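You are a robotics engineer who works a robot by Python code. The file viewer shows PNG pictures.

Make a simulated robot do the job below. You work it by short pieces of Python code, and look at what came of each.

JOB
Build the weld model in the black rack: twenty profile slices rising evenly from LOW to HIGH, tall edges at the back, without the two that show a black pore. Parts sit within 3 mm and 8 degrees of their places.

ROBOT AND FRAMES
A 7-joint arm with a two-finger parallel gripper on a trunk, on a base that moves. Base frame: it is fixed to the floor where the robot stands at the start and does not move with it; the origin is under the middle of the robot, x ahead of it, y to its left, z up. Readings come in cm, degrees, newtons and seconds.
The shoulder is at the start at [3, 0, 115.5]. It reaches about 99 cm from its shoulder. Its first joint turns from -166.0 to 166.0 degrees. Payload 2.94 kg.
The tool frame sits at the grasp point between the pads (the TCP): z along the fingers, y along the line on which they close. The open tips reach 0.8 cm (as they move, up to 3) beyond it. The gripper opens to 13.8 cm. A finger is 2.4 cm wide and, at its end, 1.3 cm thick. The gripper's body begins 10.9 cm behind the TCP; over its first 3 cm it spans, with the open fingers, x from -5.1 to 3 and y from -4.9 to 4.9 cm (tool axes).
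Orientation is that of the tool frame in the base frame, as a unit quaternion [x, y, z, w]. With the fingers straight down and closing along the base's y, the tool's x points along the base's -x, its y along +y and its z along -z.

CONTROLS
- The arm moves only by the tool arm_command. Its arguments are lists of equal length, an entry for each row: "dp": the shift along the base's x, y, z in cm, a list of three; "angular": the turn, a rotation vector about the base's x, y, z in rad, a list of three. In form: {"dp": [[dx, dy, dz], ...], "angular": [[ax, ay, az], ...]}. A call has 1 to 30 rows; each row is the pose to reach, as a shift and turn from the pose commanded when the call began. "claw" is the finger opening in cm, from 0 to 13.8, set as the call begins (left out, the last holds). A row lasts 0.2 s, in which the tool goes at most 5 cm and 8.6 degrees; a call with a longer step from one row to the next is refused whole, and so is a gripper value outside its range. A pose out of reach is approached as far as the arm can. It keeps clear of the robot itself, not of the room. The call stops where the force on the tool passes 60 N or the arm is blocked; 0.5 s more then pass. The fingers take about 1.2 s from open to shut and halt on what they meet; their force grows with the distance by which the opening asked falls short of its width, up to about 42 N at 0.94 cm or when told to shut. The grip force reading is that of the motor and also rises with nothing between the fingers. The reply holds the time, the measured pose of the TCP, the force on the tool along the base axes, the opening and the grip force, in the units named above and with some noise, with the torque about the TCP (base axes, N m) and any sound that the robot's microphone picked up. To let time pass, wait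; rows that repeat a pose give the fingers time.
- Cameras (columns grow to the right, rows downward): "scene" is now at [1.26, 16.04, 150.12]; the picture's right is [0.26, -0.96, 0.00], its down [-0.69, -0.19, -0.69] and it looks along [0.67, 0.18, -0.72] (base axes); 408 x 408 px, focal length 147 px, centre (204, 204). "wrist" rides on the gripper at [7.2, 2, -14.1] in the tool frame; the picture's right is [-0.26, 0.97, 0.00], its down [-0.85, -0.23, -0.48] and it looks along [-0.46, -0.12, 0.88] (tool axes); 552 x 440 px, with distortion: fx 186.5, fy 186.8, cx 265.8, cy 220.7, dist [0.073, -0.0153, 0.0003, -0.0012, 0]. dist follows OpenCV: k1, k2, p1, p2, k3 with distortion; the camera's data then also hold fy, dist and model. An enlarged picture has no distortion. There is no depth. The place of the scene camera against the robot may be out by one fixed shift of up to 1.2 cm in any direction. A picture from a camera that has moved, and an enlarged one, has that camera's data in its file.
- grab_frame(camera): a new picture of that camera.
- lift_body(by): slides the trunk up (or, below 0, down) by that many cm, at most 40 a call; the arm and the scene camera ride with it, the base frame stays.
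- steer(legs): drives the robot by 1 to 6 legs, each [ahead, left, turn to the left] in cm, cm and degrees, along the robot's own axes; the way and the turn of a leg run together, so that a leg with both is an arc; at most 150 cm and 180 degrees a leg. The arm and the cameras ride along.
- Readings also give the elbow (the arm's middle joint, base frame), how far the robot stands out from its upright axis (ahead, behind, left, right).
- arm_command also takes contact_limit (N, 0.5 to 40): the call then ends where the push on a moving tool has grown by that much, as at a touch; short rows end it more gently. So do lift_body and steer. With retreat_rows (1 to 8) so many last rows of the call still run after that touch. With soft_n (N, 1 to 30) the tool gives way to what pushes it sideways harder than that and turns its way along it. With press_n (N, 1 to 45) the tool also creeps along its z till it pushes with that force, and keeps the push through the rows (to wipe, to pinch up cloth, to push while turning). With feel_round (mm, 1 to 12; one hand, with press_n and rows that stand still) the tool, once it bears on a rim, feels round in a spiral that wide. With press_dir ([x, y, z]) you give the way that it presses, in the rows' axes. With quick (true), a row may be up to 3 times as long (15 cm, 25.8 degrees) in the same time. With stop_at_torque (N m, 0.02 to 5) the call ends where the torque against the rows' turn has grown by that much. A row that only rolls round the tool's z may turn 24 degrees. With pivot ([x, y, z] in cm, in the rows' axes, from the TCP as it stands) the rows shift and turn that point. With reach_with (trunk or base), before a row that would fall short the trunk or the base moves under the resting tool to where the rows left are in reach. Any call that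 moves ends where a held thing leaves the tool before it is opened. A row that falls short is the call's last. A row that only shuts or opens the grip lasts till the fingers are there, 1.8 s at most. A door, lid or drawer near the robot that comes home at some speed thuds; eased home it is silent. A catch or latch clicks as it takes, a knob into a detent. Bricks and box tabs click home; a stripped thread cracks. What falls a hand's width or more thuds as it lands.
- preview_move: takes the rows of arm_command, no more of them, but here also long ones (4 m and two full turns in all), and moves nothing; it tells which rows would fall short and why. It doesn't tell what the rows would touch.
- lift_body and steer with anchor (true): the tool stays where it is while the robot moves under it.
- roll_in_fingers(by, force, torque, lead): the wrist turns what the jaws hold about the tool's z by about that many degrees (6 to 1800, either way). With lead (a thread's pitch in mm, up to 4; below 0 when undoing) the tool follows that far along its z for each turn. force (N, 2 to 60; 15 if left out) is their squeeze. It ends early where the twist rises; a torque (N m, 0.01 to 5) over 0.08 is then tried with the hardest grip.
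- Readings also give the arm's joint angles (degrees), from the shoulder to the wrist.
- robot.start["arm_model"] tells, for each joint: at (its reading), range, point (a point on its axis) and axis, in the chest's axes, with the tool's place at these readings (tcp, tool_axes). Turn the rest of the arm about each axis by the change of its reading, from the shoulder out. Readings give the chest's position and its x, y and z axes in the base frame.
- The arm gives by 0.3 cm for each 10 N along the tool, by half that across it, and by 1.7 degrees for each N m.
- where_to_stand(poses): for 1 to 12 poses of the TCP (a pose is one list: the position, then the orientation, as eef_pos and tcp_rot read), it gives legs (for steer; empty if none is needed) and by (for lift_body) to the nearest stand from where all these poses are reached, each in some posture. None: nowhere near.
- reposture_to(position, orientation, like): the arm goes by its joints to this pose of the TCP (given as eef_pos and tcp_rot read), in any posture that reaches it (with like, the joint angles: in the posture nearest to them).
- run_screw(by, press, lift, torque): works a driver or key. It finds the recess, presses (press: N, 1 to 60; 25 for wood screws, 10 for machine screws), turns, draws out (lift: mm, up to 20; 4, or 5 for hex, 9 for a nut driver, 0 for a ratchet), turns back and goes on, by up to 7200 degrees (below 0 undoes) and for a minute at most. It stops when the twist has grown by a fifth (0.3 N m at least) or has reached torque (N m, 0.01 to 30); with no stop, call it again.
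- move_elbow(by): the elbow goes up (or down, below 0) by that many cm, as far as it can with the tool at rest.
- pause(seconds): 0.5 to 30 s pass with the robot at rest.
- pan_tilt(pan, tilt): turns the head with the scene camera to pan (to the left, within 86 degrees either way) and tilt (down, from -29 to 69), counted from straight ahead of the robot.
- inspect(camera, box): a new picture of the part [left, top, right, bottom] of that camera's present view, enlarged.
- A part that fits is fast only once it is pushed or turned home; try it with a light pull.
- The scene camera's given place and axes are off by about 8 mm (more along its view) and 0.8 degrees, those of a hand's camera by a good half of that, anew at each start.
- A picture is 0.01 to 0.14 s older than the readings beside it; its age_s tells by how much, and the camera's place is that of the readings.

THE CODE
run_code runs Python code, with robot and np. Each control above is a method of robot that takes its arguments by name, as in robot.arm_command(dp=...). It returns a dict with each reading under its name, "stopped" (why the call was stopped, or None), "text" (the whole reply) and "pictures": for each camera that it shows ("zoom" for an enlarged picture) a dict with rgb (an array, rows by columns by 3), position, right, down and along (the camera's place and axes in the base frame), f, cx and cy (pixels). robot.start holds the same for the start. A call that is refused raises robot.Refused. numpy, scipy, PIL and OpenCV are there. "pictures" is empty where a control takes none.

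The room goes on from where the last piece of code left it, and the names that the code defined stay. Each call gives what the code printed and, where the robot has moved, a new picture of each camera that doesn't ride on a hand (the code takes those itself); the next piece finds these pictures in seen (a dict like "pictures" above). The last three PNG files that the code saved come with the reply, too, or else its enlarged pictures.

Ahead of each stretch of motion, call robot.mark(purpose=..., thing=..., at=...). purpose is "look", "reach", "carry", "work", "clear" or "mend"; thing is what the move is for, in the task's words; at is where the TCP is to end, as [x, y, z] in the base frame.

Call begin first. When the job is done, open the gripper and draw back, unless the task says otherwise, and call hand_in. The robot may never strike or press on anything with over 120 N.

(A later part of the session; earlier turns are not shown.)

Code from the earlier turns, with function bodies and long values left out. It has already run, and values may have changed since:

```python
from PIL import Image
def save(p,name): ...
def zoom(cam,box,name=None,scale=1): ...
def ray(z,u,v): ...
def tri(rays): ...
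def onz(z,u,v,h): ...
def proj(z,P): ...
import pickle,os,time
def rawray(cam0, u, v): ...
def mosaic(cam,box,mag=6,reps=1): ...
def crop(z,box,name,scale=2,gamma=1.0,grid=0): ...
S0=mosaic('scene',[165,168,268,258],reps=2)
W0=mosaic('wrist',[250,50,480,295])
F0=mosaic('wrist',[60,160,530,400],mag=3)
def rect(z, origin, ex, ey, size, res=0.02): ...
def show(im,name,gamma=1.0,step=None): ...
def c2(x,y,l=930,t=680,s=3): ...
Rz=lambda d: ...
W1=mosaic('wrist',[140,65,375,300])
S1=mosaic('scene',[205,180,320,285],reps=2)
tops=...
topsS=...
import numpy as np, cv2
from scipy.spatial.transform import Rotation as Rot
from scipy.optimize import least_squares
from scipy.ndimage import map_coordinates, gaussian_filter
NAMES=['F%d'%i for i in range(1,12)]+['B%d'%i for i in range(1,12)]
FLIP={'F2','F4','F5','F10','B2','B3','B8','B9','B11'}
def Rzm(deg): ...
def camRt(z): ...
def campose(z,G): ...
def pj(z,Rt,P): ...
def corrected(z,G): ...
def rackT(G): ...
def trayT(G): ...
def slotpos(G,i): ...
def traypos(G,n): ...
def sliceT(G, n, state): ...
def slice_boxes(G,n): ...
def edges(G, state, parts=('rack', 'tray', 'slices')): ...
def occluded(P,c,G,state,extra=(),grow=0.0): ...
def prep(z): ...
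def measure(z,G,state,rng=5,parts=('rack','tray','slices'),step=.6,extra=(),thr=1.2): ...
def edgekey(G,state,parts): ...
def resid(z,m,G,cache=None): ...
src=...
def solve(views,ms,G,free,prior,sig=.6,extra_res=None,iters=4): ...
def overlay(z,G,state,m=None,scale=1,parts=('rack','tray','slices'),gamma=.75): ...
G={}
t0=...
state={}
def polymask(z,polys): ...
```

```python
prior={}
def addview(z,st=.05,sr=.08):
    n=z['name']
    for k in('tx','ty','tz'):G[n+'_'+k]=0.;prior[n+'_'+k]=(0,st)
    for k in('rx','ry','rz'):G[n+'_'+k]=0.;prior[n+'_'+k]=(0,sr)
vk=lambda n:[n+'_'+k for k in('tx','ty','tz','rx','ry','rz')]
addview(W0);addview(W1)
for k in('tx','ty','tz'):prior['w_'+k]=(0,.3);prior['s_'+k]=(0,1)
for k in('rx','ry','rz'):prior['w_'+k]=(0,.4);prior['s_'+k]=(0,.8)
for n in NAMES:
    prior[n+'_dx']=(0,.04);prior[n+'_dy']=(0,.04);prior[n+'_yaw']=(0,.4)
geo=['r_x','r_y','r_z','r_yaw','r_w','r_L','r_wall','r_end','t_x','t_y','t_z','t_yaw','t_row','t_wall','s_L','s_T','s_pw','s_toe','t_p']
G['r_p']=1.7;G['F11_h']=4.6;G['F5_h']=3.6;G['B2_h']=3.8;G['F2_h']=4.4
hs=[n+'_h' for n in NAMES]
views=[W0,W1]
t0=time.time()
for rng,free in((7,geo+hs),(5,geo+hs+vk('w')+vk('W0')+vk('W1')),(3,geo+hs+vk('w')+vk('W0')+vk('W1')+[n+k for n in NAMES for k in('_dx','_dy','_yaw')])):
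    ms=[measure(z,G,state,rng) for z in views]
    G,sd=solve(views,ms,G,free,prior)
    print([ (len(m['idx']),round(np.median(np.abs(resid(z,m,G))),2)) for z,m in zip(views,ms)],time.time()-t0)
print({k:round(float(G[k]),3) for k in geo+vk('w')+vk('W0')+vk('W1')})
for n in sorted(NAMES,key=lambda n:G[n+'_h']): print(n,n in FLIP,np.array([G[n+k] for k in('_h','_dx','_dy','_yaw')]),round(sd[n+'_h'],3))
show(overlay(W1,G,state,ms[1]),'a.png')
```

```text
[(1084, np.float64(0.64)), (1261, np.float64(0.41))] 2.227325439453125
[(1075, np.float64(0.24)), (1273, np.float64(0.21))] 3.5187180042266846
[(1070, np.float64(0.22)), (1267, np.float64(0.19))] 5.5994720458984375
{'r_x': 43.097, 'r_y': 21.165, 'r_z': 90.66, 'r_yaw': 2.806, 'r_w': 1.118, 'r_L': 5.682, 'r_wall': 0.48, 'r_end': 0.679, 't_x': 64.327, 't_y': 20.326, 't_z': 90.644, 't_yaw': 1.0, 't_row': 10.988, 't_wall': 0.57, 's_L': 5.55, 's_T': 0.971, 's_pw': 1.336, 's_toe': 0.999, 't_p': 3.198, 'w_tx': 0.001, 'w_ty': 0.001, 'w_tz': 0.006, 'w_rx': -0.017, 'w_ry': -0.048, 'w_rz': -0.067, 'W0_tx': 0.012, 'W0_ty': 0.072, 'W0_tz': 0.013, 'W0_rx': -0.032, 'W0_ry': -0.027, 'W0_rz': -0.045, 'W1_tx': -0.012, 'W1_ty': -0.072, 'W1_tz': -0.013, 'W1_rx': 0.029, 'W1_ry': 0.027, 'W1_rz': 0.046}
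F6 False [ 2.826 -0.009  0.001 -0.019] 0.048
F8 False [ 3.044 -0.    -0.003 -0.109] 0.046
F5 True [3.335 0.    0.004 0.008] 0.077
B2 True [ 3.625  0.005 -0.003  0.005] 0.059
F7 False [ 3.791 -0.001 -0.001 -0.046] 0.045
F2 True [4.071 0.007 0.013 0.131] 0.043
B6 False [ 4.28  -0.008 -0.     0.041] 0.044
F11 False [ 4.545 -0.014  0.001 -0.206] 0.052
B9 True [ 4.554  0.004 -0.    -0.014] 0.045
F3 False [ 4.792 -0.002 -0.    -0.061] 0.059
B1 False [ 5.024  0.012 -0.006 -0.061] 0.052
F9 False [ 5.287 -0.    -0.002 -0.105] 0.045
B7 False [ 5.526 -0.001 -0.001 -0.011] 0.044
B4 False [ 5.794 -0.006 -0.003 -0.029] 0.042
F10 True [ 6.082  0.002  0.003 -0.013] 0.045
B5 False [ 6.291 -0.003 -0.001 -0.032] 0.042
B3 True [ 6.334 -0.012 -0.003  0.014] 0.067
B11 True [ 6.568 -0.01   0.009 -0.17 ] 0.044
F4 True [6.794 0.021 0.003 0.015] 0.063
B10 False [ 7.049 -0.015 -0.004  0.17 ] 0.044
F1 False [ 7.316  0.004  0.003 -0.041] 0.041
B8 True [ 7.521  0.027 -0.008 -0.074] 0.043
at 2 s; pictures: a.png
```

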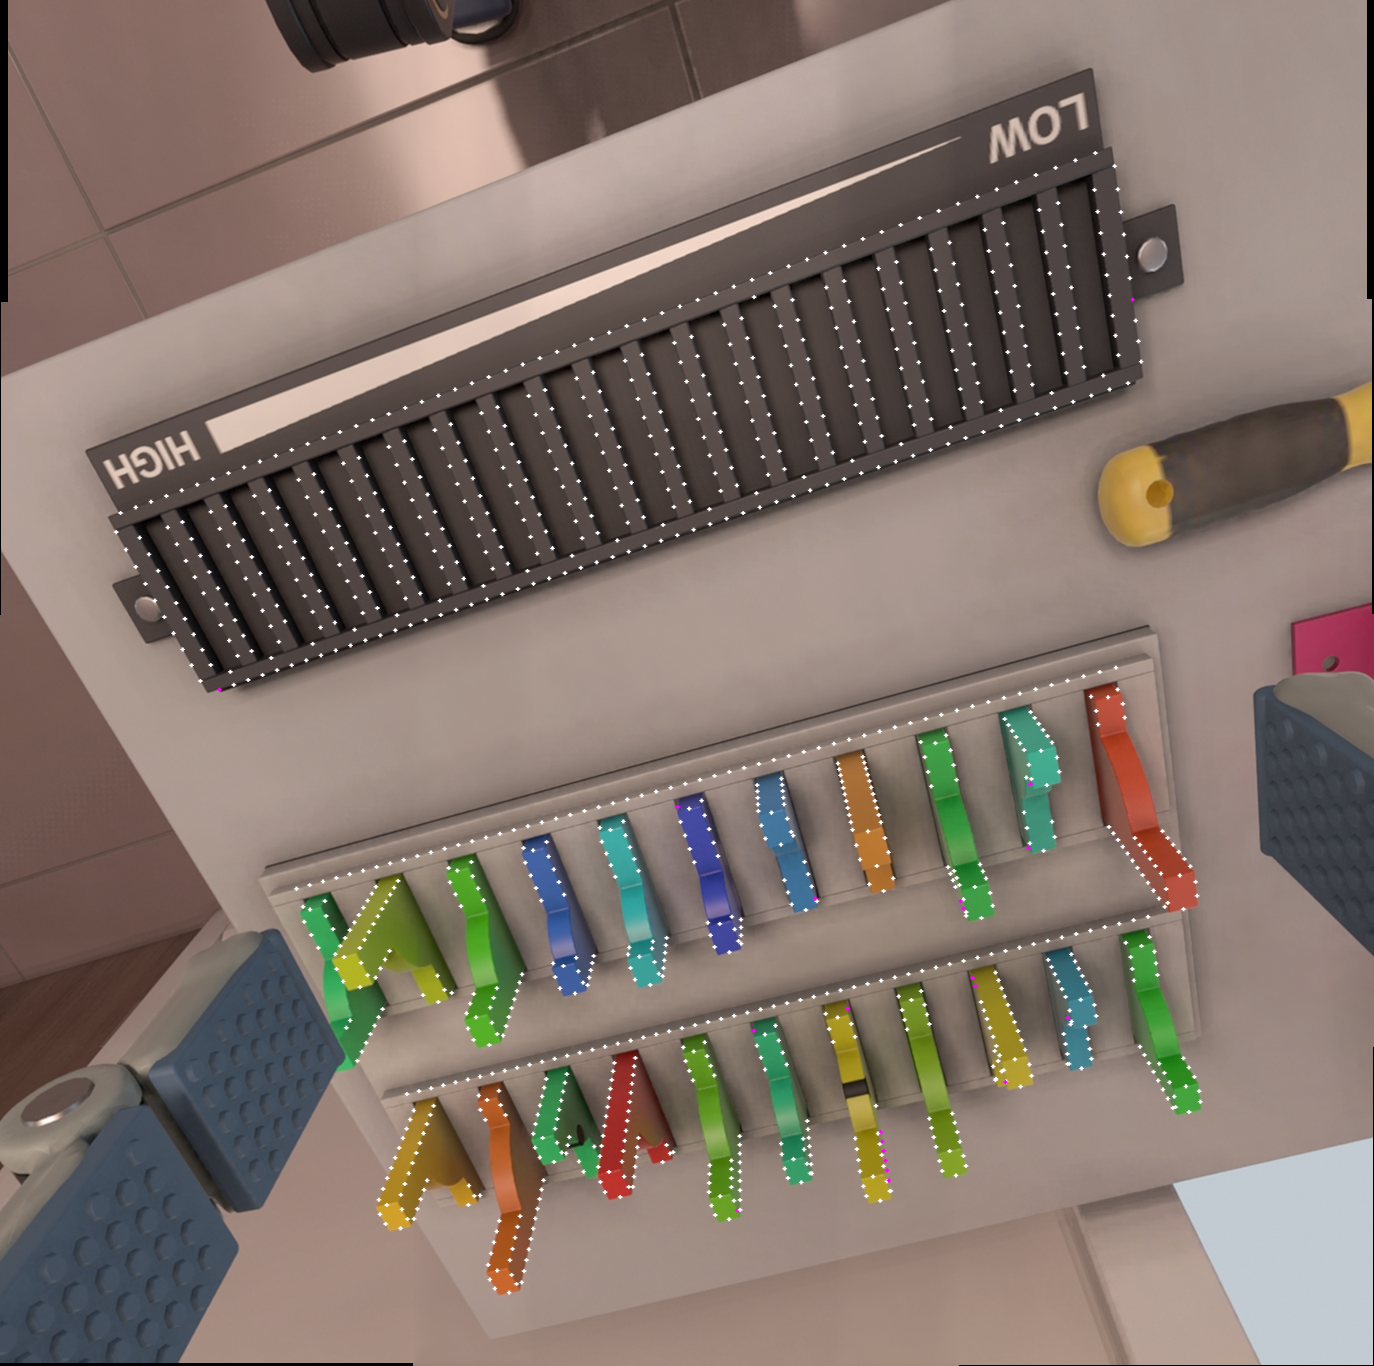

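```python
ORDER=[n for n in sorted(NAMES,key=lambda n:G[n+'_h']) if n not in('B5','B9')];print(ORDER)
a=np.radians(15.14);b=np.radians(28.45)
_r=np.array([-np.sin(a),np.cos(a),0]);_a=np.array([-np.sin(b)*np.cos(a),-np.sin(b)*np.sin(a),np.cos(b)])
RM=np.c_[_r,np.cross(_a,_r),_a];TM=np.array([7.2,2,-14.1])
def toolpose(z):
    R,t=camRt(z);Rt=R@RM.T;return Rt,t-Rt@TM
def Rtool(yaw): return Rzm(yaw)@np.diag([-1.,1,-1])
def yaw_tilt(R):
    yaw=np.degrees(np.arctan2(-R[0,1],R[1,1]));return yaw,np.degrees(Rot.from_matrix(R@Rtool(yaw).T).as_rotvec()[:2])
def now():
    return toolpose(robot.grab_frame(camera='wrist')['pictures']['wrist'])
LOG=[]
def ease(n,ramp=3):
    v=np.minimum(1,np.minimum((np.arange(n)+.7)/ramp,(n-np.arange(n)-.4)/ramp));return np.cumsum(v)/v.sum()
def send(P,Rs,claw=None,**kw):
    R0_,p0=now()
    dp=[[float(x) for x in p-p0] for p in P];an=[[float(x) for x in Rot.from_matrix(R@R0_.T).as_rotvec()] for R in Rs]
    if claw is not None: kw['claw']=claw
    r=robot.arm_command(dp=dp,angular=an,**kw)
    z=robot.grab_frame(camera='wrist')['pictures']['wrist'];R,p=toolpose(z)
    LOG.append(dict(r={k:v for k,v in r.items() if k!='pictures'},R=R,p=p,target=P[-1]))
    y,t=yaw_tilt(R)
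    print('t',r['clock'],'stop',r['stopped'],'p',p,'err',p-P[-1],'yaw %.2f'%y,'tilt',t,'F',r['ft_force'],'w',r['gripper_width'],r['finger_force'])
    return r
for z in(W0,W1): R,p=toolpose(z);print(p,yaw_tilt(R))
R,p0=now();tg=traypos(G,'F6')+np.array([0,-.3,0]);tg[2]=103
s=ease(14);y0=yaw_tilt(R)[0]
robot.mark(purpose="reach",thing="lowest profile slice (dark blue)",at=[float(tg[0]),float(tg[1]),93.7])
r=send([p0+(tg-p0)*k for k in s],[Rtool(y0+(91-y0)*k) for k in s],claw=6.8)
print(r['text'])
save(robot.grab_frame(camera='wrist')['pictures']['wrist'],'a.png')
```

```text
['F6', 'F8', 'F5', 'B2', 'F7', 'F2', 'B6', 'F11', 'F3', 'B1', 'F9', 'B7', 'B4', 'F10', 'B3', 'B11', 'F4', 'B10', 'F1', 'B8']
[ 42.709   2.889 116.912] (np.float64(-0.00037651473481623194), array([0.076, 0.045]))
[ 46.853  24.45  116.949] (np.float64(-0.09590117205636399), array([-0.032,  0.016]))
t 5.7 stop None p [ 58.961  19.978 102.836] err [ 0.127  0.048 -0.164] yaw 91.02 tilt [-0.068  0.164] F [0.4, 0.3, -0.3] w 6.83 0.4
clock: 5.7
eef_pos: [58.75, 19.96, 102.87]
tcp_rot: [0.714, -0.7, -0.001, 0.002]
ft_force: [0.4, 0.3, -0.3]
torque: [0.0, -0.03, 0.02]
gripper_width: 6.83
finger_force: 0.4
joint angles: [20.0, 30.5, 25.1, 93.0, -14.5, 59.9, -81.7]
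elbow: [27.21, 15.75, 144.8]
joints allow a turn about the tool's z of: [310.0, -120.0]
trunk travel left (down, up): [-37.5, 7.9]
robot x, y, heading: [4.34, 21.24, -0.2]
stands out: [60.4, 28.3, 28.3, 28.3]
chest position: [4.02, 21.45, 115.48]
chest axes: [[1.0, 0.0, -0.0001], [0.0, 1.0, 0.0001], [0.0001, -0.0001, 1.0]]
head pan, tilt: [15.3, 46.0]
at 6 s; pictures: scene, a.png
```

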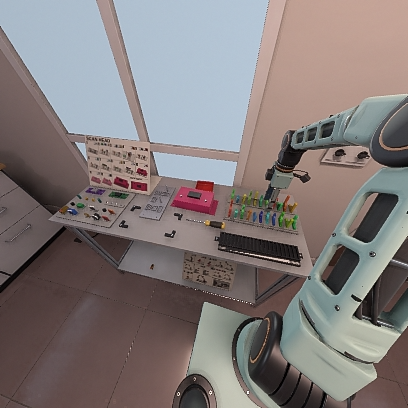

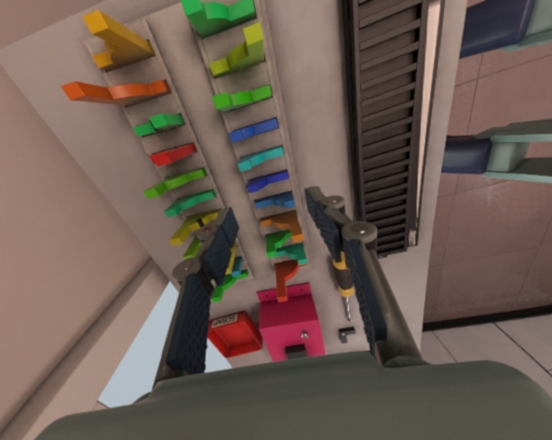

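```python
t0=time.time()
W2=mosaic('wrist',[60,0,450,380],mag=4);W2['name']='W2';addview(W2)
S2=mosaic('scene',[235,150,315,230],reps=2)
print(time.time()-t0,W2['rgb'].shape)
show(overlay(W2,G,state),'a.png');crop(S2,[0,0,480,480],'b.png',2.5)
for i in range(3): print(now()[1])
```

```text
15.448591709136963 (1437, 1475, 3)
[ 58.961  19.978 102.836]
[ 58.961  19.978 102.836]
[ 58.961  19.978 102.836]
at 6 s; pictures: a.png, b.png
```

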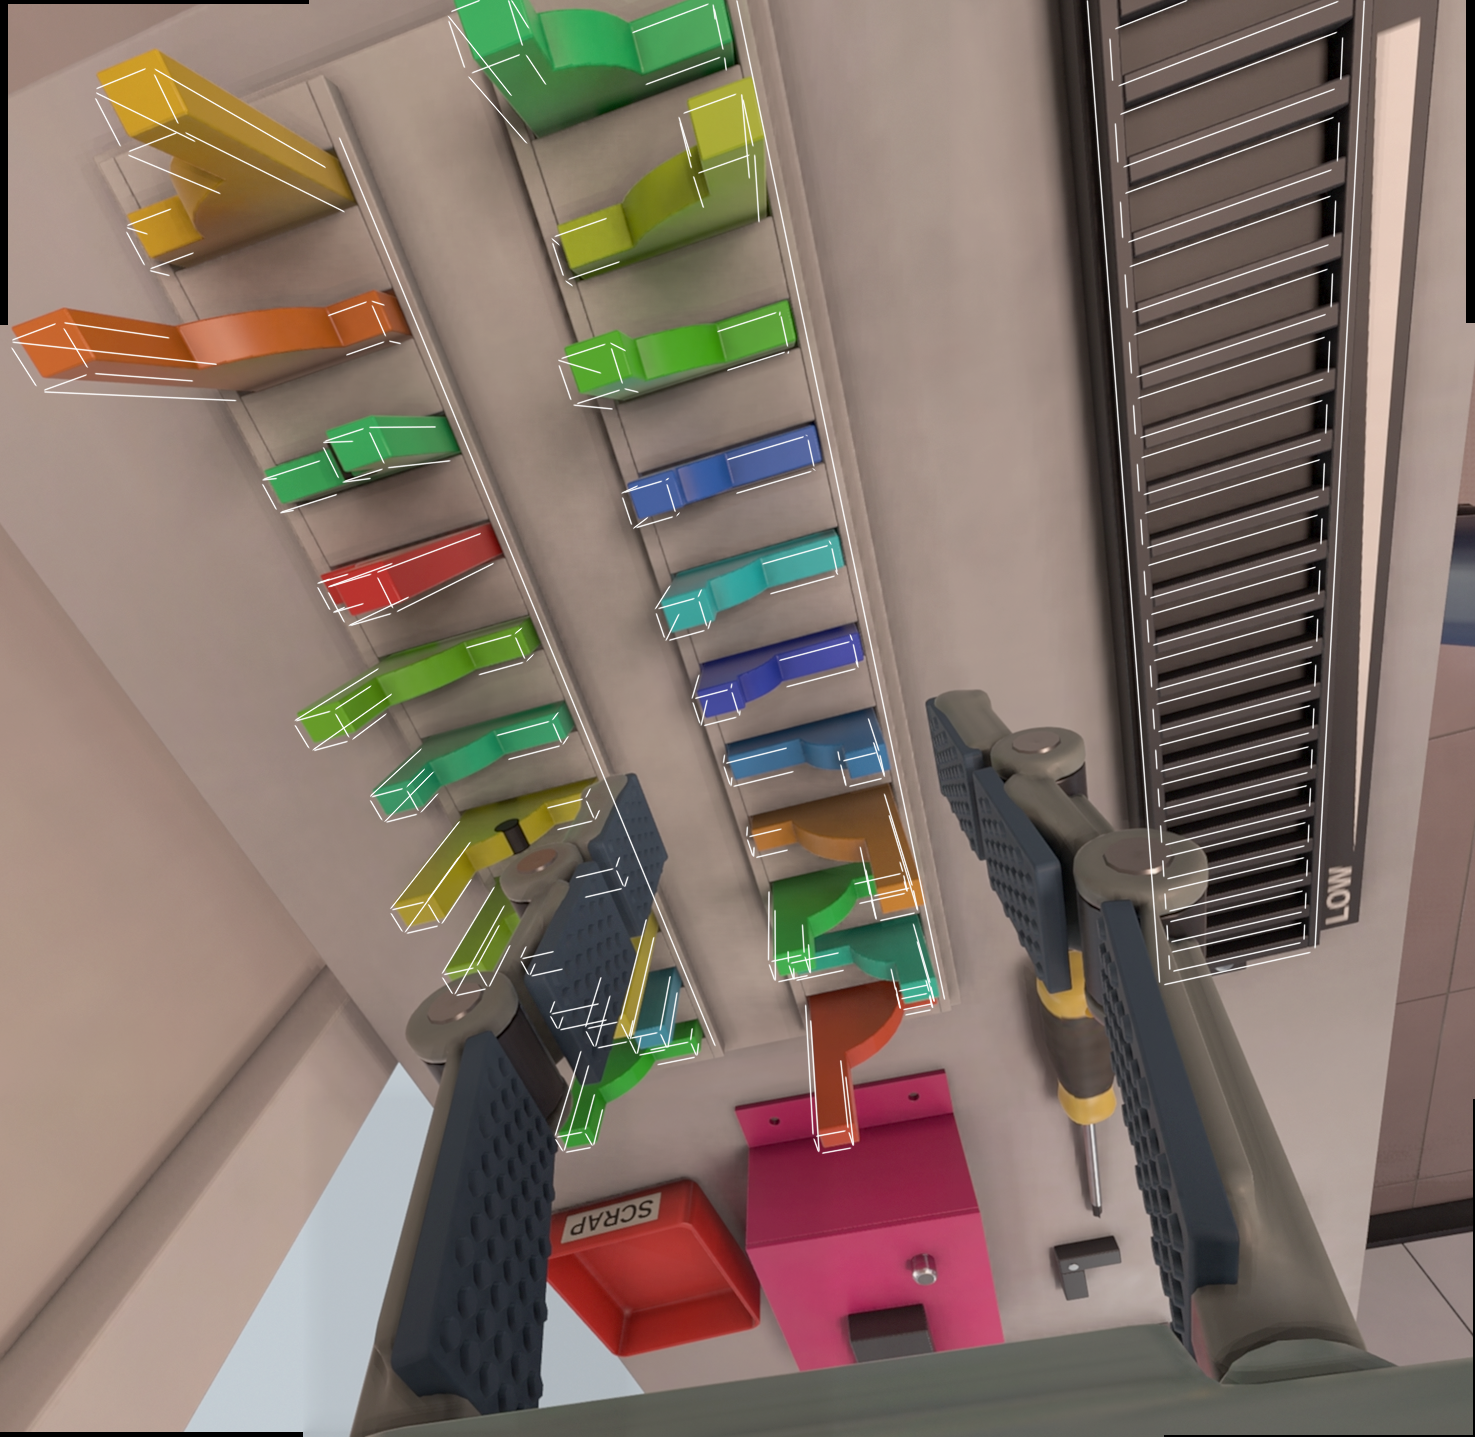

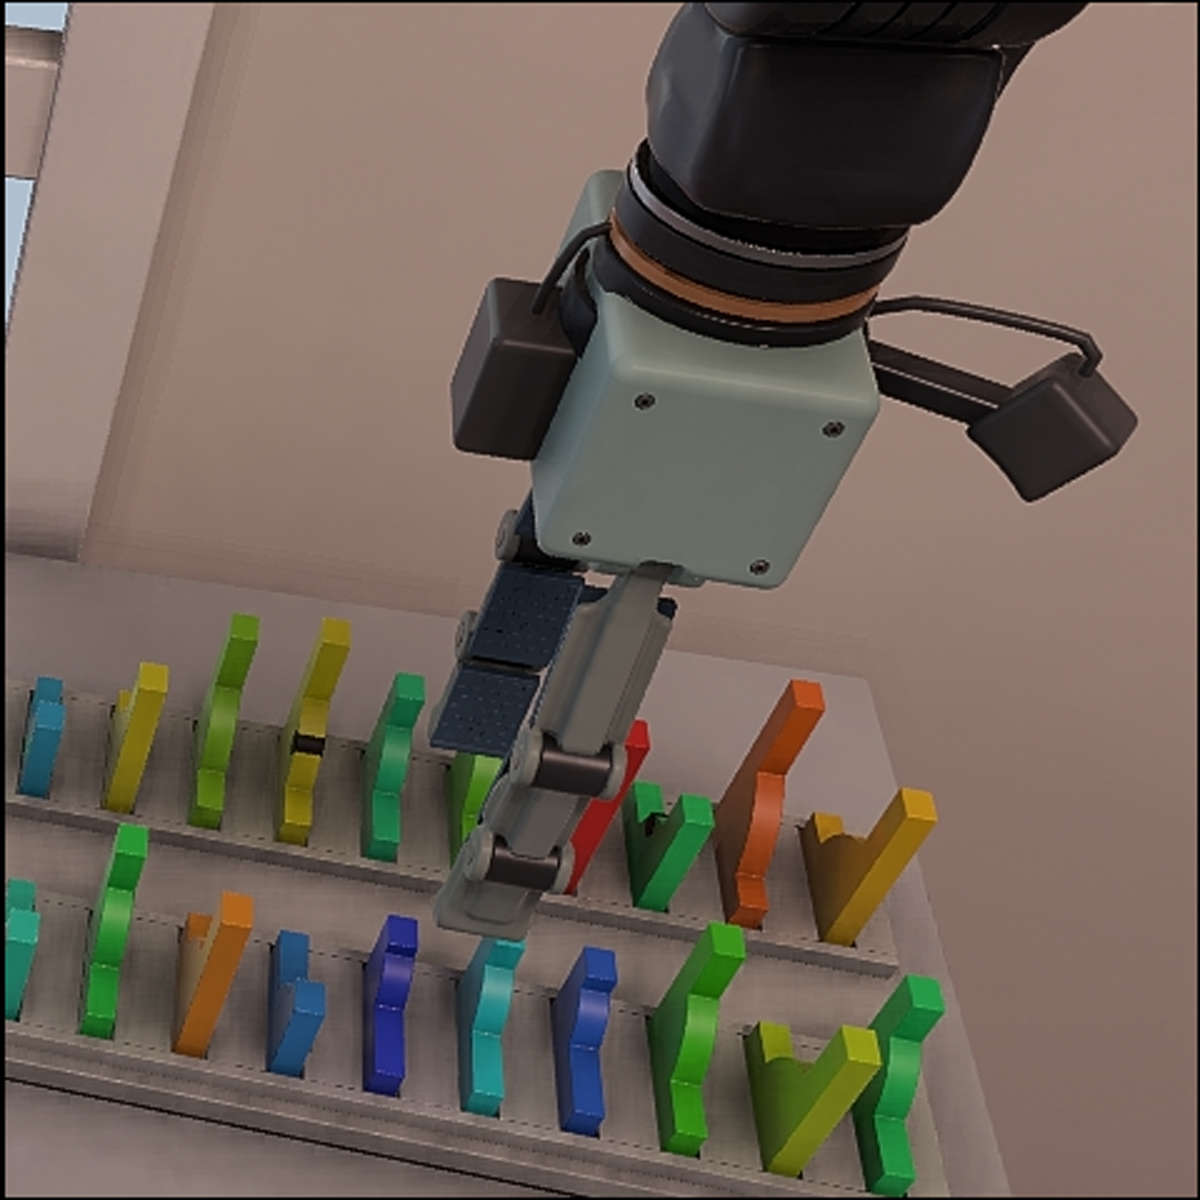

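```python
polymask(W2,[[(635,772),(668,860),(650,930),(600,1085),(565,1090),(545,1437),(350,1437),(425,1070),(405,1020),(470,975),(510,905),(497,865),(570,830),(600,780)],
 [(925,700),(985,688),(1015,730),(1080,730),(1090,790),(1135,825),(1205,850),(1215,950),(1400,1370),(1180,1370),(1085,1000),(1050,990),(935,770)]])
# coarse alignment by a small turn of the view
best=[]
for dy in(-.2,-.3,-.4):
  for dx in(.15,.25,.35):
    G['W2_ty']=-dy;G['W2_tx']=dx
    m=measure(W2,G,state,6);best.append((np.mean(np.abs(m['off'])<2.5)*len(m['off']),dx,-dy))
print(sorted(best)[-3:]);_,G['W2_tx'],G['W2_ty']=max(best)
for rng in(10,6,3):
    m=measure(W2,G,state,rng);G,_=solve([W2],[m],G,vk('W2'),{});print(len(m['idx']),np.median(np.abs(resid(W2,m,G))),np.array([G[k] for k in vk('W2')]))
views=[W0,W1,W2]
allfree=lambda views:geo+['r_p']+hs+vk('w')+sum([vk(z['name']) for z in views],[])
for rng in(3,3):
    ms=[measure(z,G,state,rng) for z in views]
    G,sd=solve(views,ms,G,allfree(views)+[n+k for n in NAMES for k in('_dx','_dy','_yaw')],prior)
    print([ (len(m['idx']),round(np.median(np.abs(resid(z,m,G))),2)) for z,m in zip(views,ms)])
print({k:(round(float(G[k]),3),round(float(sd[k]),3)) for k in geo+['r_p']+vk('w')})
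for z in views: print(z['name'],np.array([G[k] for k in vk(z['name'])]))
print([(n,round(float(G[n+'_h']),2)) for n in ORDER])
show(overlay(W2,G,state,ms[2]),'a.png')
```

```text
[(np.float64(705.0), 0.25, 0.3), (np.float64(792.0), 0.15, 0.2), (np.float64(977.0), 0.25, 0.2)]
1033 0.3983411887145852 [ 0.275  0.173  0.043  0.095  0.081 -0.   ]
1017 0.380165697301937 [ 0.28   0.176  0.045  0.085  0.093 -0.001]
1015 0.37415082234061825 [ 0.28   0.175  0.045  0.087  0.093 -0.002]
[(1071, np.float64(0.28)), (1267, np.float64(0.2)), (1015, np.float64(0.3))]
[(1074, np.float64(0.28)), (1271, np.float64(0.2)), (1021, np.float64(0.31))]
{'r_x': (43.013, 0.048), 'r_y': (20.908, 0.047), 'r_z': (90.425, 0.315), 'r_yaw': (2.796, 0.17), 'r_w': (1.13, 0.003), 'r_L': (5.736, 0.016), 'r_wall': (0.47, 0.003), 'r_end': (0.682, 0.004), 't_x': (64.395, 0.063), 't_y': (20.061, 0.065), 't_z': (90.378, 0.315), 't_yaw': (0.977, 0.17), 't_row': (11.071, 0.03), 't_wall': (0.585, 0.013), 's_L': (5.597, 0.015), 's_T': (0.977, 0.003), 's_pw': (1.36, 0.005), 's_toe': (1.031, 0.01), 't_p': (3.22, 0.009), 'r_p': (1.71, 0.004), 'w_tx': (-0.316, 0.058), 'w_ty': (-0.049, 0.152), 'w_tz': (-0.026, 0.265), 'w_rx': (-0.055, 0.049), 'w_ry': (-0.017, 0.093), 'w_rz': (-0.035, 0.154)}
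W0 [-0.003  0.017  0.026 -0.076 -0.006 -0.057]
W1 [-0.003 -0.02  -0.005  0.014  0.033  0.061]
W2 [ 0.006  0.002 -0.02   0.028  0.061 -0.003]
[('F6', 2.86), ('F8', 3.1), ('F5', 3.36), ('B2', 3.63), ('F7', 3.85), ('F2', 4.12), ('B6', 4.32), ('F11', 4.57), ('F3', 4.86), ('B1', 5.08), ('F9', 5.35), ('B7', 5.58), ('B4', 5.86), ('F10', 6.13), ('B3', 6.36), ('B11', 6.63), ('F4', 6.88), ('B10', 7.12), ('F1', 7.39), ('B8', 7.6)]
at 6 s; pictures: a.png
```

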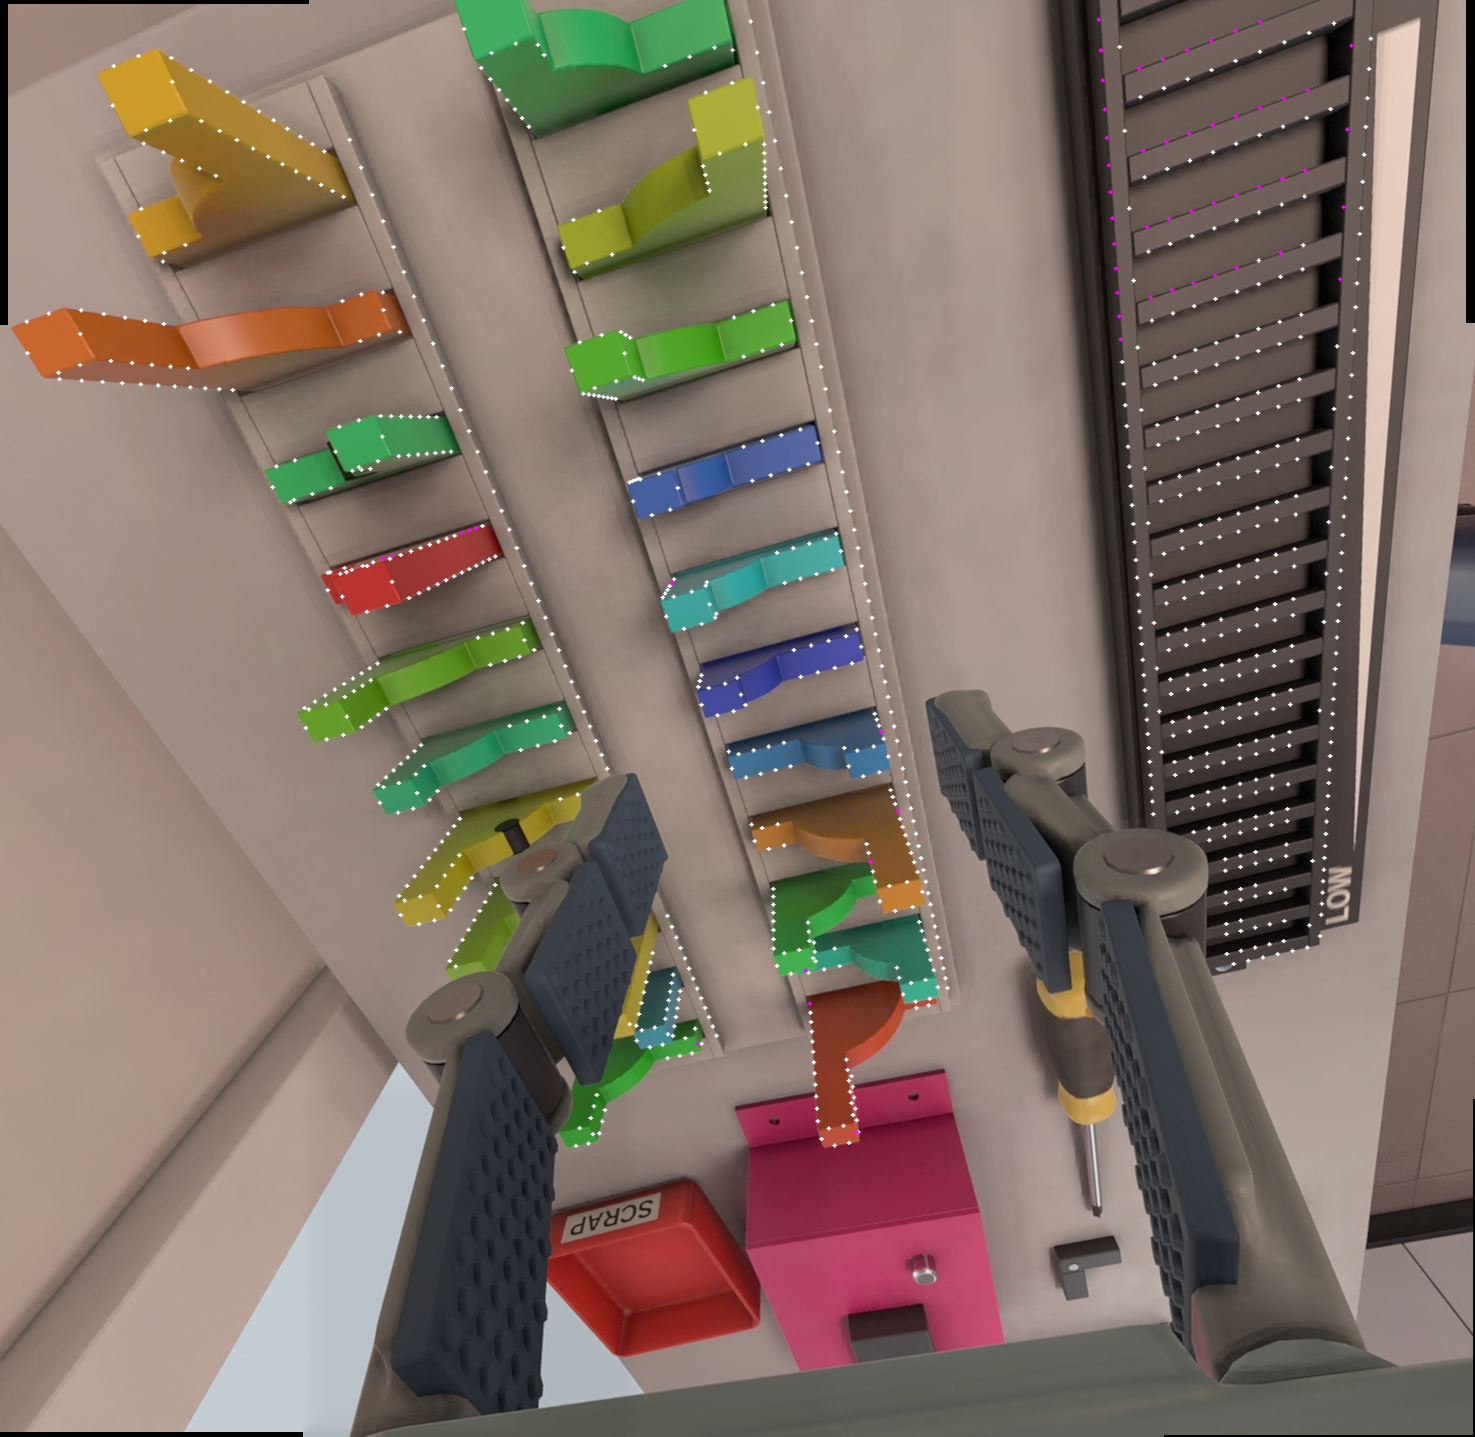

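```python
F2=mosaic('wrist',[165,175,385,300],mag=6);F2['name']='F2v'
print(F2['rgb'].shape)
def toolcam(z,G):
    # camera expressed in the tool frame (with the mount correction)
    R=RM@Rot.from_rotvec(np.radians([G['w_rx'],G['w_ry'],G['w_rz']])).as_matrix();t=TM+RM@np.array([G['w_tx'],G['w_ty'],G['w_tz']])
    d=dict(z);d.update(position=t,right=R[:,0],down=R[:,1],along=R[:,2]);return d
zt=toolcam(F2,G)
ims=[rect(zt,[2.5,s*3.415,-6],[-1,0,0],[0,0,1],(5,10),0.01) for s in(-1,1)]
show(np.hstack(ims),'a.png',0.5,100)
zt0=toolcam(F0,G)
ims=[rect(zt0,[2.5,s*6.9,-8],[-1,0,0],[0,0,1],(5,10),0.01) for s in(-1,1)]
show(np.hstack(ims),'b.png',0.5,100)
crop(F2,[0,0,2000,2000],'c.png',1,0.7)
```

```text
(742, 1291, 3)
at 6 s; pictures: a.png, b.png, c.png
```

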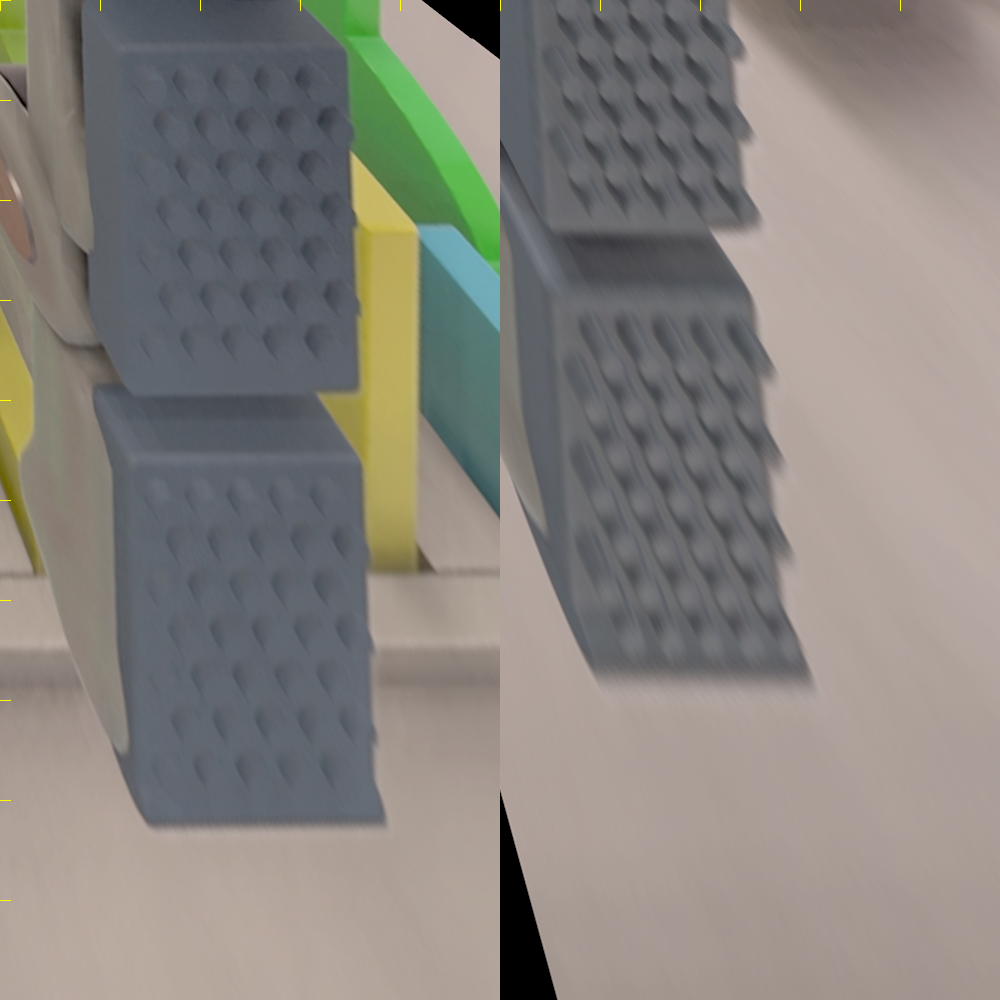

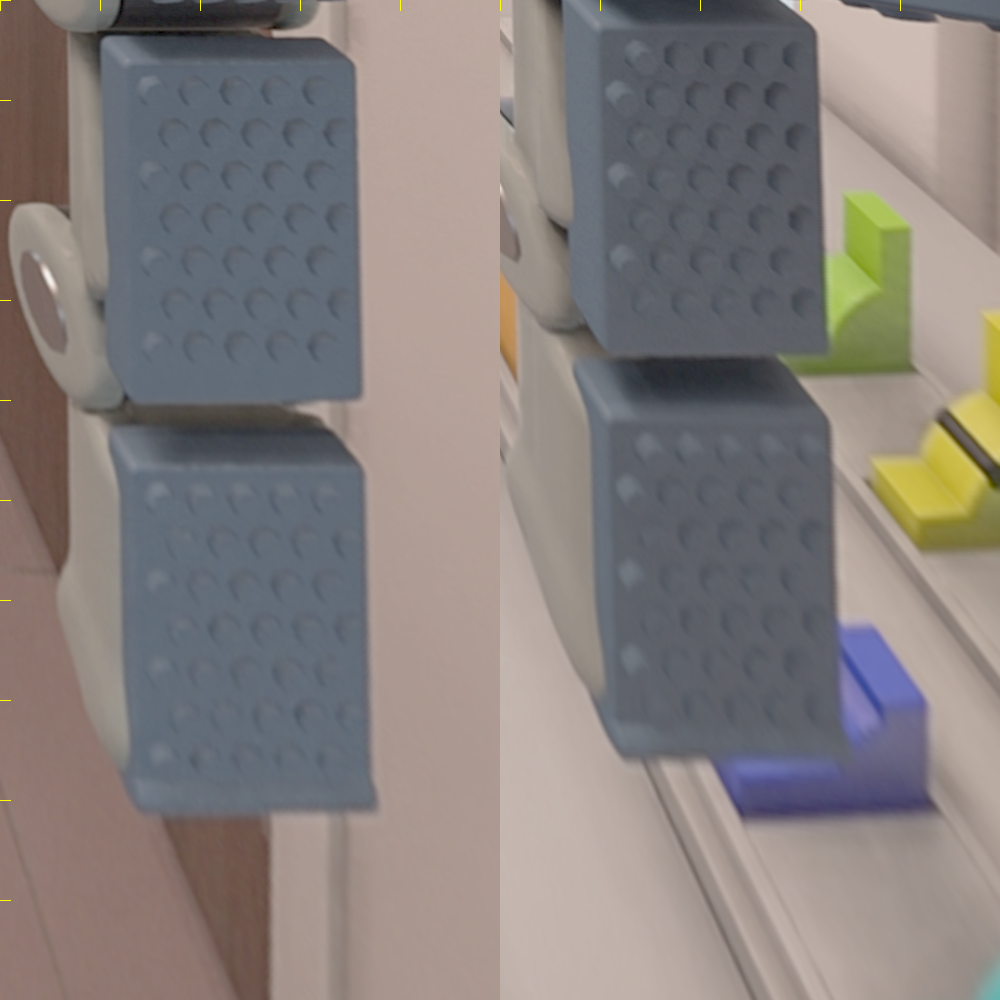

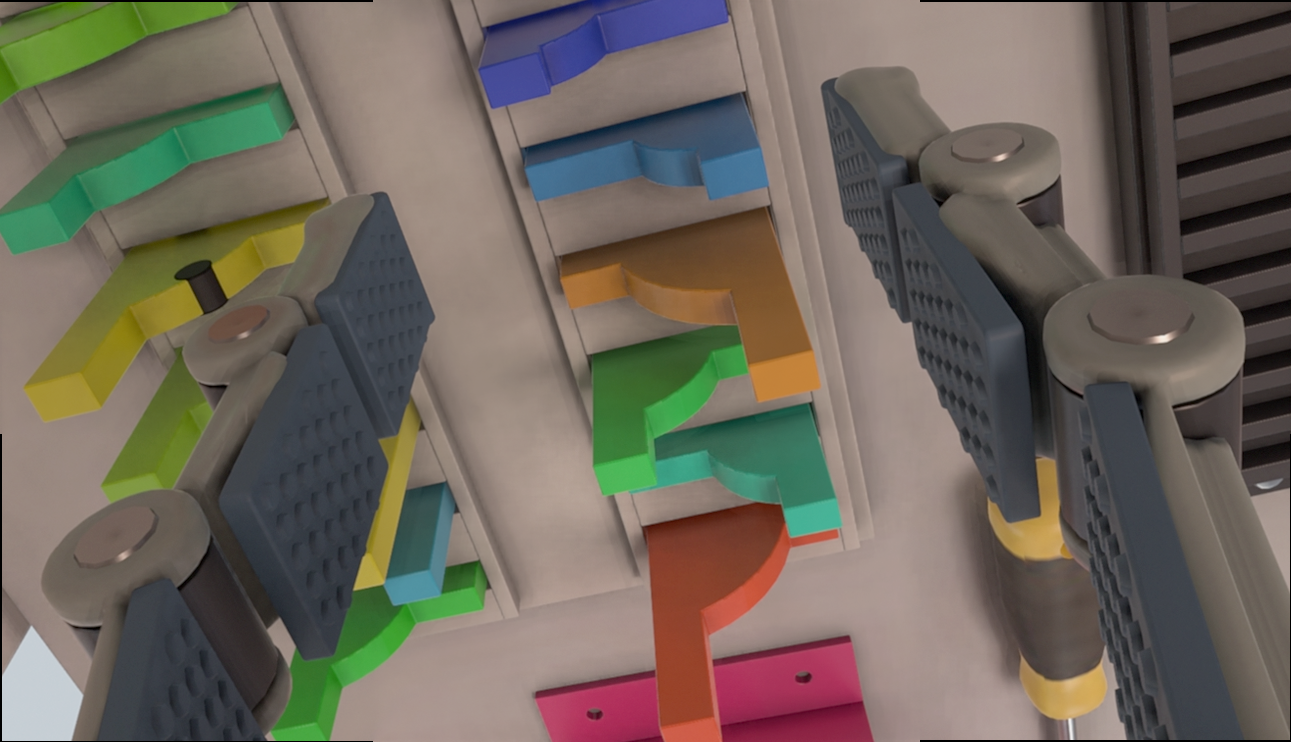

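```python
def rp(zt_,s,hw,z0,px,py):
    px=px-(500 if s>0 else 0)
    return proj(zt_,np.array([2.5-px*.01,s*hw,z0+py*.01]))[0]
obs=[]
for zt_,zz,hw,z0,pts in((zt,F2,3.415,-6,{(-1,1):(150,825),(-1,-1):(388,825),(1,1):(595,680),(1,-1):(815,680)}),(zt0,F0,6.9,-8,{(-1,1):(137,810),(-1,-1):(378,808),(1,1):(625,757),(1,-1):(848,757)})):
    for (s,sx),p in pts.items(): obs.append((zz,'tip',s,sx,hw,rp(zt_,s,hw,z0,*p)))
for k,s,p in(('d',-1,(238,324)),('m',-1,(116,533)),('d',1,(987,145)),('m',1,(1141,316))): obs.append((F2,k,s,1,3.415,np.array(p,float)))
for k,s,p in(('d',-1,(241,284)),('m',-1,(115,432)),('d',1,(985,112)),('m',1,(1181,219))): obs.append((F0,k,s,1,6.9,np.array(p,float)))
keys=vk('w')
def ff(x,show_=False):
    g=dict(G);g.update(zip(keys,x[:6]))
    wd,dl,zt1,zt2,cx_,dy_d,dz_d,dy_m,dz_m=x[6:]
    r=[]
    for zz,k,s,sx,hw,uv in obs:
        ztip=zt1 if hw<5 else zt2
        P={'tip':[sx*wd/2,s*(hw+dl),ztip],'d':[cx_,s*(hw+dy_d),ztip-dz_d],'m':[cx_,s*(hw+dy_m),ztip-dz_m]}[k]
        r+=list((proj(toolcam(zz,g),np.array(P))[0]-uv)/(2 if hw<5 else 1.2))
    if show_: print(np.round(r,1))
    r+=[(x[i]-G[k])/sd[k] for i,k in enumerate(keys)]
    return np.array(r)
x0=[G[k] for k in keys]+[2.4,0,2.6,.8,1.5,1,3.8,1.1,8]
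so=least_squares(ff,x0);ff(so.x,True);print(so.x[:6],so.x[6:]);print(np.sqrt(np.diag(np.linalg.inv(so.jac.T@so.jac))))
```

```text
[ 0.1 -0.4  0.  -0.2 -0.1 -0.4 -0.3 -1.   0.5  1.6  0.1  0.3  0.2 -0.8
  0.2  0.8 -0.1  0.3 -0.5  1.6 -0.   0.2 -0.8 -0.9  0.9 -0.8 -0.5 -0.8
  0.8  0.3 -0.3  0.2]
[-0.43  -0.039 -0.01  -0.052 -0.03  -0.134] [ 2.335  0.001  1.891 -0.114  1.29   1.393  3.561  1.497  7.543]
[0.024 0.107 0.197 0.048 0.076 0.053 0.028 0.03  0.23  0.226 0.04  0.035
 0.078 0.034 0.074]
at 6 s; pictures: none, as the robot has not moved
```

```python
fing=dict(zip(keys,so.x[:6]))
for k,s_ in zip(keys,(.025,.15,.2,.1,.1,.08)): prior[k]=(fing[k],s_)
G,sd=solve(views,ms,G,allfree(views)+[n+k for n in NAMES for k in('_dx','_dy','_yaw')],prior)
print({k:round(float(G[k]),3) for k in geo+['r_p']+vk('w')})
for z in views: print(z['name'],np.array([G[k] for k in vk(z['name'])]))
src2=r'''
def mountRt(G):
    return RM@Rot.from_rotvec(np.radians([G['w_rx'],G['w_ry'],G['w_rz']])).as_matrix(),TM+RM@np.array([G['w_tx'],G['w_ty'],G['w_tz']])
def truetool(z,G):
    R,t=campose(z,G);Rm,tm=mountRt(G);Rt=R@Rm.T;return Rt,t-Rt@tm
def tipz(w):
    return TIP0-7.2*(1-np.sqrt(1-min(.99,((w/2+1.5-3.2)/7.2)**2)))
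def gripper_boxes(w):
    hw=w/2;tz=tipz(w);B=[([-5.1,-5,-13.2],[3.3,5,-11.3])]
    for s in(1,-1):
        for x,a,b,z0,z1 in((1.25,hw-.02,hw+1.5,tz-3,tz+.05),(1.5,hw+.1,hw+2.5,tz-8.6,tz-2.4),(1.25,hw-.02,hw+1,tz-7.8,tz-2),(1.4,min(2.2,hw-.2),hw+2.6,-13,tz-8.0)):
            B.append(([-x,min(s*a,s*b),z0],[x,max(s*a,s*b),z1]))
    return B
def held_boxes(n):
    B=slice_boxes(G,n);B[0][0][2]=-G['s_bot'];return B
def extras(z,w,held=None):
    T=truetool(z,G);X=[(T,gripper_boxes(w),.08)]
    if held: n,Rh,ph=held;X.append(((T[0]@Rh,T[1]+T[0]@ph),held_boxes(n),.15))
    return X
def posefit(z,w,held=None,parts=('rack','tray','slices'),rngs=(9,5,3),init=None):
    ks=vk(z['name'])
    for rng in rngs:
        m=measure(z,G,state,rng,parts=parts,extra=extras(z,w,held),step=.5)
        c={};x=np.array([G[k] for k in ks])
        def f(x):
            G.update(zip(ks,x));return np.r_[resid(z,m,G,c),x[:3]/.3,x[3:]/.3]
        s=least_squares(f,x,loss='cauchy',f_scale=max(.7,rng/4),diff_step=None);f(s.x)
    z['m']=m;z['w']=w;z['held']=held;z['state']=dict(state)
    r=resid(z,m,G);return len(r),float(np.median(np.abs(r))),float(np.mean(np.abs(r)<1.2)),s.x
def slice_edges(n,bottom=True):
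    L,W,h=G['s_L']/2,G['s_T']/2,G[n+'_h'];a=L-G['s_pw'];toe=G['s_toe'];m=.12;b=-G['s_bot']
    f=np.clip((h-2.3)/5.4,0,1);bh=min(1.1+1.9*f,h-toe);bl=1.5+1.6*f;E=[]
    for s in(1,-1):
        E+=[([a+m,s*W,h],[L-m,s*W,h]),([L,s*W,b+m],[L,s*W,h-m]),([a,s*W,min(toe+bh,h-m-.05)],[a,s*W,h-m]),([-L,s*W,b+m],[-L,s*W,toe-m]),([-L+m,s*W,toe],[a-bl,s*W,toe])]
        if bottom:E+=[([-L+m,s*W,b],[L-m,s*W,b])]
    E+=[([a,-W+m,h],[a,W-m,h]),([L,-W+m,h],[L,W-m,h]),([-L,-W+m,toe],[-L,W-m,toe])]
    return np.array(E,float)
def snap(z,Rt,P,D,rng,thr=1.5):
    uv=pj(z,Rt,P);tv=(pj(z,Rt,P+D)-pj(z,Rt,P-D))/2;tl=np.linalg.norm(tv,axis=1);nv=np.c_[-tv[:,1],tv[:,0]]/tl[:,None]
    ss=np.arange(-rng-1,rng+1.01,.5);aa=np.linspace(-.9,.9,9)
    X=uv[:,None,None,:]+ss[None,:,None,None]*nv[:,None,None,:]+aa[None,None,:,None]*tv[:,None,None,:]
    prof=np.stack([map_coordinates(z['lg'][...,c],[X[...,1],X[...,0]],order=1,mode='nearest').mean(2) for c in range(3)],-1)
    gm=np.linalg.norm(prof[:,2:]-prof[:,:-2],axis=2);s1=ss[1:-1]
    pk=np.zeros_like(gm,bool);pk[:,1:-1]=(gm[:,1:-1]>=gm[:,2:])&(gm[:,1:-1]>gm[:,:-2])
    sc=np.where(pk,np.sqrt(gm)*np.exp(-.5*(s1/(rng*.8))**2),-1);b=np.clip(sc.argmax(1),1,len(s1)-2);ar=np.arange(len(b))
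    y0,y1,y2=gm[ar,b-1],gm[ar,b],gm[ar,b+1];den=y0-2*y1+y2
    off=s1[b]+.5*np.clip(.5*(y0-y2)/np.where(np.abs(den)>1e-9,den,-1),-1,1)
    H,W=z['valid'].shape
    good=(sc.max(1)>0)&(y1>thr)&(tl>1.5)&(uv[:,0]>12)&(uv[:,1]>12)&(uv[:,0]<W-12)&(uv[:,1]<H-12)
    return uv+off[:,None]*nv,nv,good
def heldfit(z,held,w,rngs=(8,4,3),sz=.03,bottom=True,floor=None):
    # pose of the held slice in the tool frame
    n,R0h,p0h=held;prep(z);Rt=campose(z,G);TR,Tp=truetool(z,G);E=slice_edges(n,bottom);P=[];D=[]
    for a,b in E:
        k=max(1,int(round(np.linalg.norm(b-a)/.3)))
        for j in range(k):P.append(a+(b-a)*(j+.5)/k);D.append((b-a)*.5/k)
    P=np.array(P);D=np.array(D);x=np.zeros(6)
    pose=lambda x:(Rot.from_rotvec(np.radians(x[3:])).as_matrix()@R0h,p0h+x[:3])
    for rng in rngs:
        Rh,ph=pose(x);Rw,pw=TR@Rh,Tp+TR@ph;Pw=P@Rw.T+pw;Dw=D@Rw.T
        X=[((Rw,pw),held_boxes(n),-.004),((TR,Tp),gripper_boxes(w+.25),0.)]
        ok=np.ones(len(P),bool)
        for s in(0,1,-1): ok&=~occluded(Pw+s*Dw,Rt[1],G,state,X)
        if floor is not None: ok&=Pw[:,2]>floor
        pt,nv,good=snap(z,Rt,Pw,Dw,rng);ok&=good
        def f(x):
            Rh,ph=pose(x);Q=(P[ok]@Rh.T+ph)@TR.T+Tp
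            return ((pj(z,Rt,Q)-pt[ok])*nv[ok]).sum(1)
        for it in range(6):
            r=f(x);J=np.array([(f(x+1e-4*e)-r)/1e-4 for e in np.eye(6)]).T;wt=1/(1+(r/max(.8,rng/4))**2)
            Pr=np.diag(1/np.array([.2,.1,sz,1,1,1])**2)
            x=x-np.linalg.solve(J.T@(J*wt[:,None])+Pr,J.T@(wt*r)+Pr@x)
    r=f(x);z['hpts']=(pt[ok]+nv[ok]*r[:,None],r)
    return (n,)+pose(x),(int(ok.sum()),float(np.median(np.abs(r))),x)
NV=[3]
def look(box=(150,95,400,300),mag=4):
    z=mosaic('wrist',list(box),mag=mag);z['name']='W%d'%NV[0];NV[0]+=1;addview(z);return z
def showfit(z,name,scale=1):
    im=overlay(z,G,state,z['m'],scale=scale)
    if 'hpts' in z:
        for p,r in zip(*z['hpts']): cv2.circle(im,tuple(int(v) for v in((p+.5)*scale-.5)*16),24,(255,255,0) if abs(r)<1.5 else (255,0,0),-1,cv2.LINE_AA,4)
    Image.fromarray(im).save(name)
'''
exec(src2);open('fit2.py','w').write(src2)
G['s_bot']=.8
TIP0=2.09+(RM@np.array([G['w_tx'],G['w_ty'],G['w_tz']]))[2]-(RM@so.x[:3])[2]
print(TIP0,tipz(6.83),tipz(13.8),tipz(5.6))
print(posefit(W2,6.83));R,p=truetool(W2,G);print(p,yaw_tilt(R),traypos(G,'F6'))
# slot depth of the rack from its floor edges
show(rect(corrected(W0,G),slotpos(G,1)+Rzm(G['r_yaw'])@np.array([-3.5,G['r_w']/2,.5]),Rzm(G['r_yaw'])[:,0],[0,0,-1],(7,3),.01),'a.png',.4,50)
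show(rect(corrected(W1,G),traypos(G,'F6')+Rzm(G['t_yaw'])@np.array([-G['t_L']/2-G['t_wall'],3,.5]),-Rzm(G['t_yaw'])[:,1],[0,0,-1],(7,3),.01),'b.png',.8,50)
```

```text
{'r_x': 43.017, 'r_y': 20.849, 'r_z': 90.335, 'r_yaw': 2.9, 'r_w': 1.133, 'r_L': 5.749, 'r_wall': 0.471, 'r_end': 0.683, 't_x': 64.45, 't_y': 20.04, 't_z': 90.289, 't_yaw': 1.081, 't_row': 11.098, 't_wall': 0.592, 's_L': 5.61, 's_T': 0.979, 's_pw': 1.363, 's_toe': 1.033, 't_p': 3.227, 'r_p': 1.714, 'w_tx': -0.415, 'w_ty': -0.053, 'w_tz': -0.021, 'w_rx': -0.058, 'w_ry': 0.023, 'w_rz': -0.128}
W0 [ 0.033  0.003  0.035 -0.066 -0.014 -0.055]
W1 [0.005 0.02  0.005 0.028 0.027 0.066]
W2 [-0.038 -0.024 -0.04   0.024  0.069  0.001]
2.086612804520369 1.8793787093680356 -0.13342735628413793 2.002088895408455
(1109, 0.32421474610648393, 0.9161406672678089, array([-0.039, -0.022, -0.04 ,  0.023,  0.069, -0.002]))
[ 58.905  19.961 102.798] (np.float64(91.02050512487955), array([-0.045,  0.233])) [58.902 19.935 90.289]
at 6 s; pictures: a.png, b.png
```

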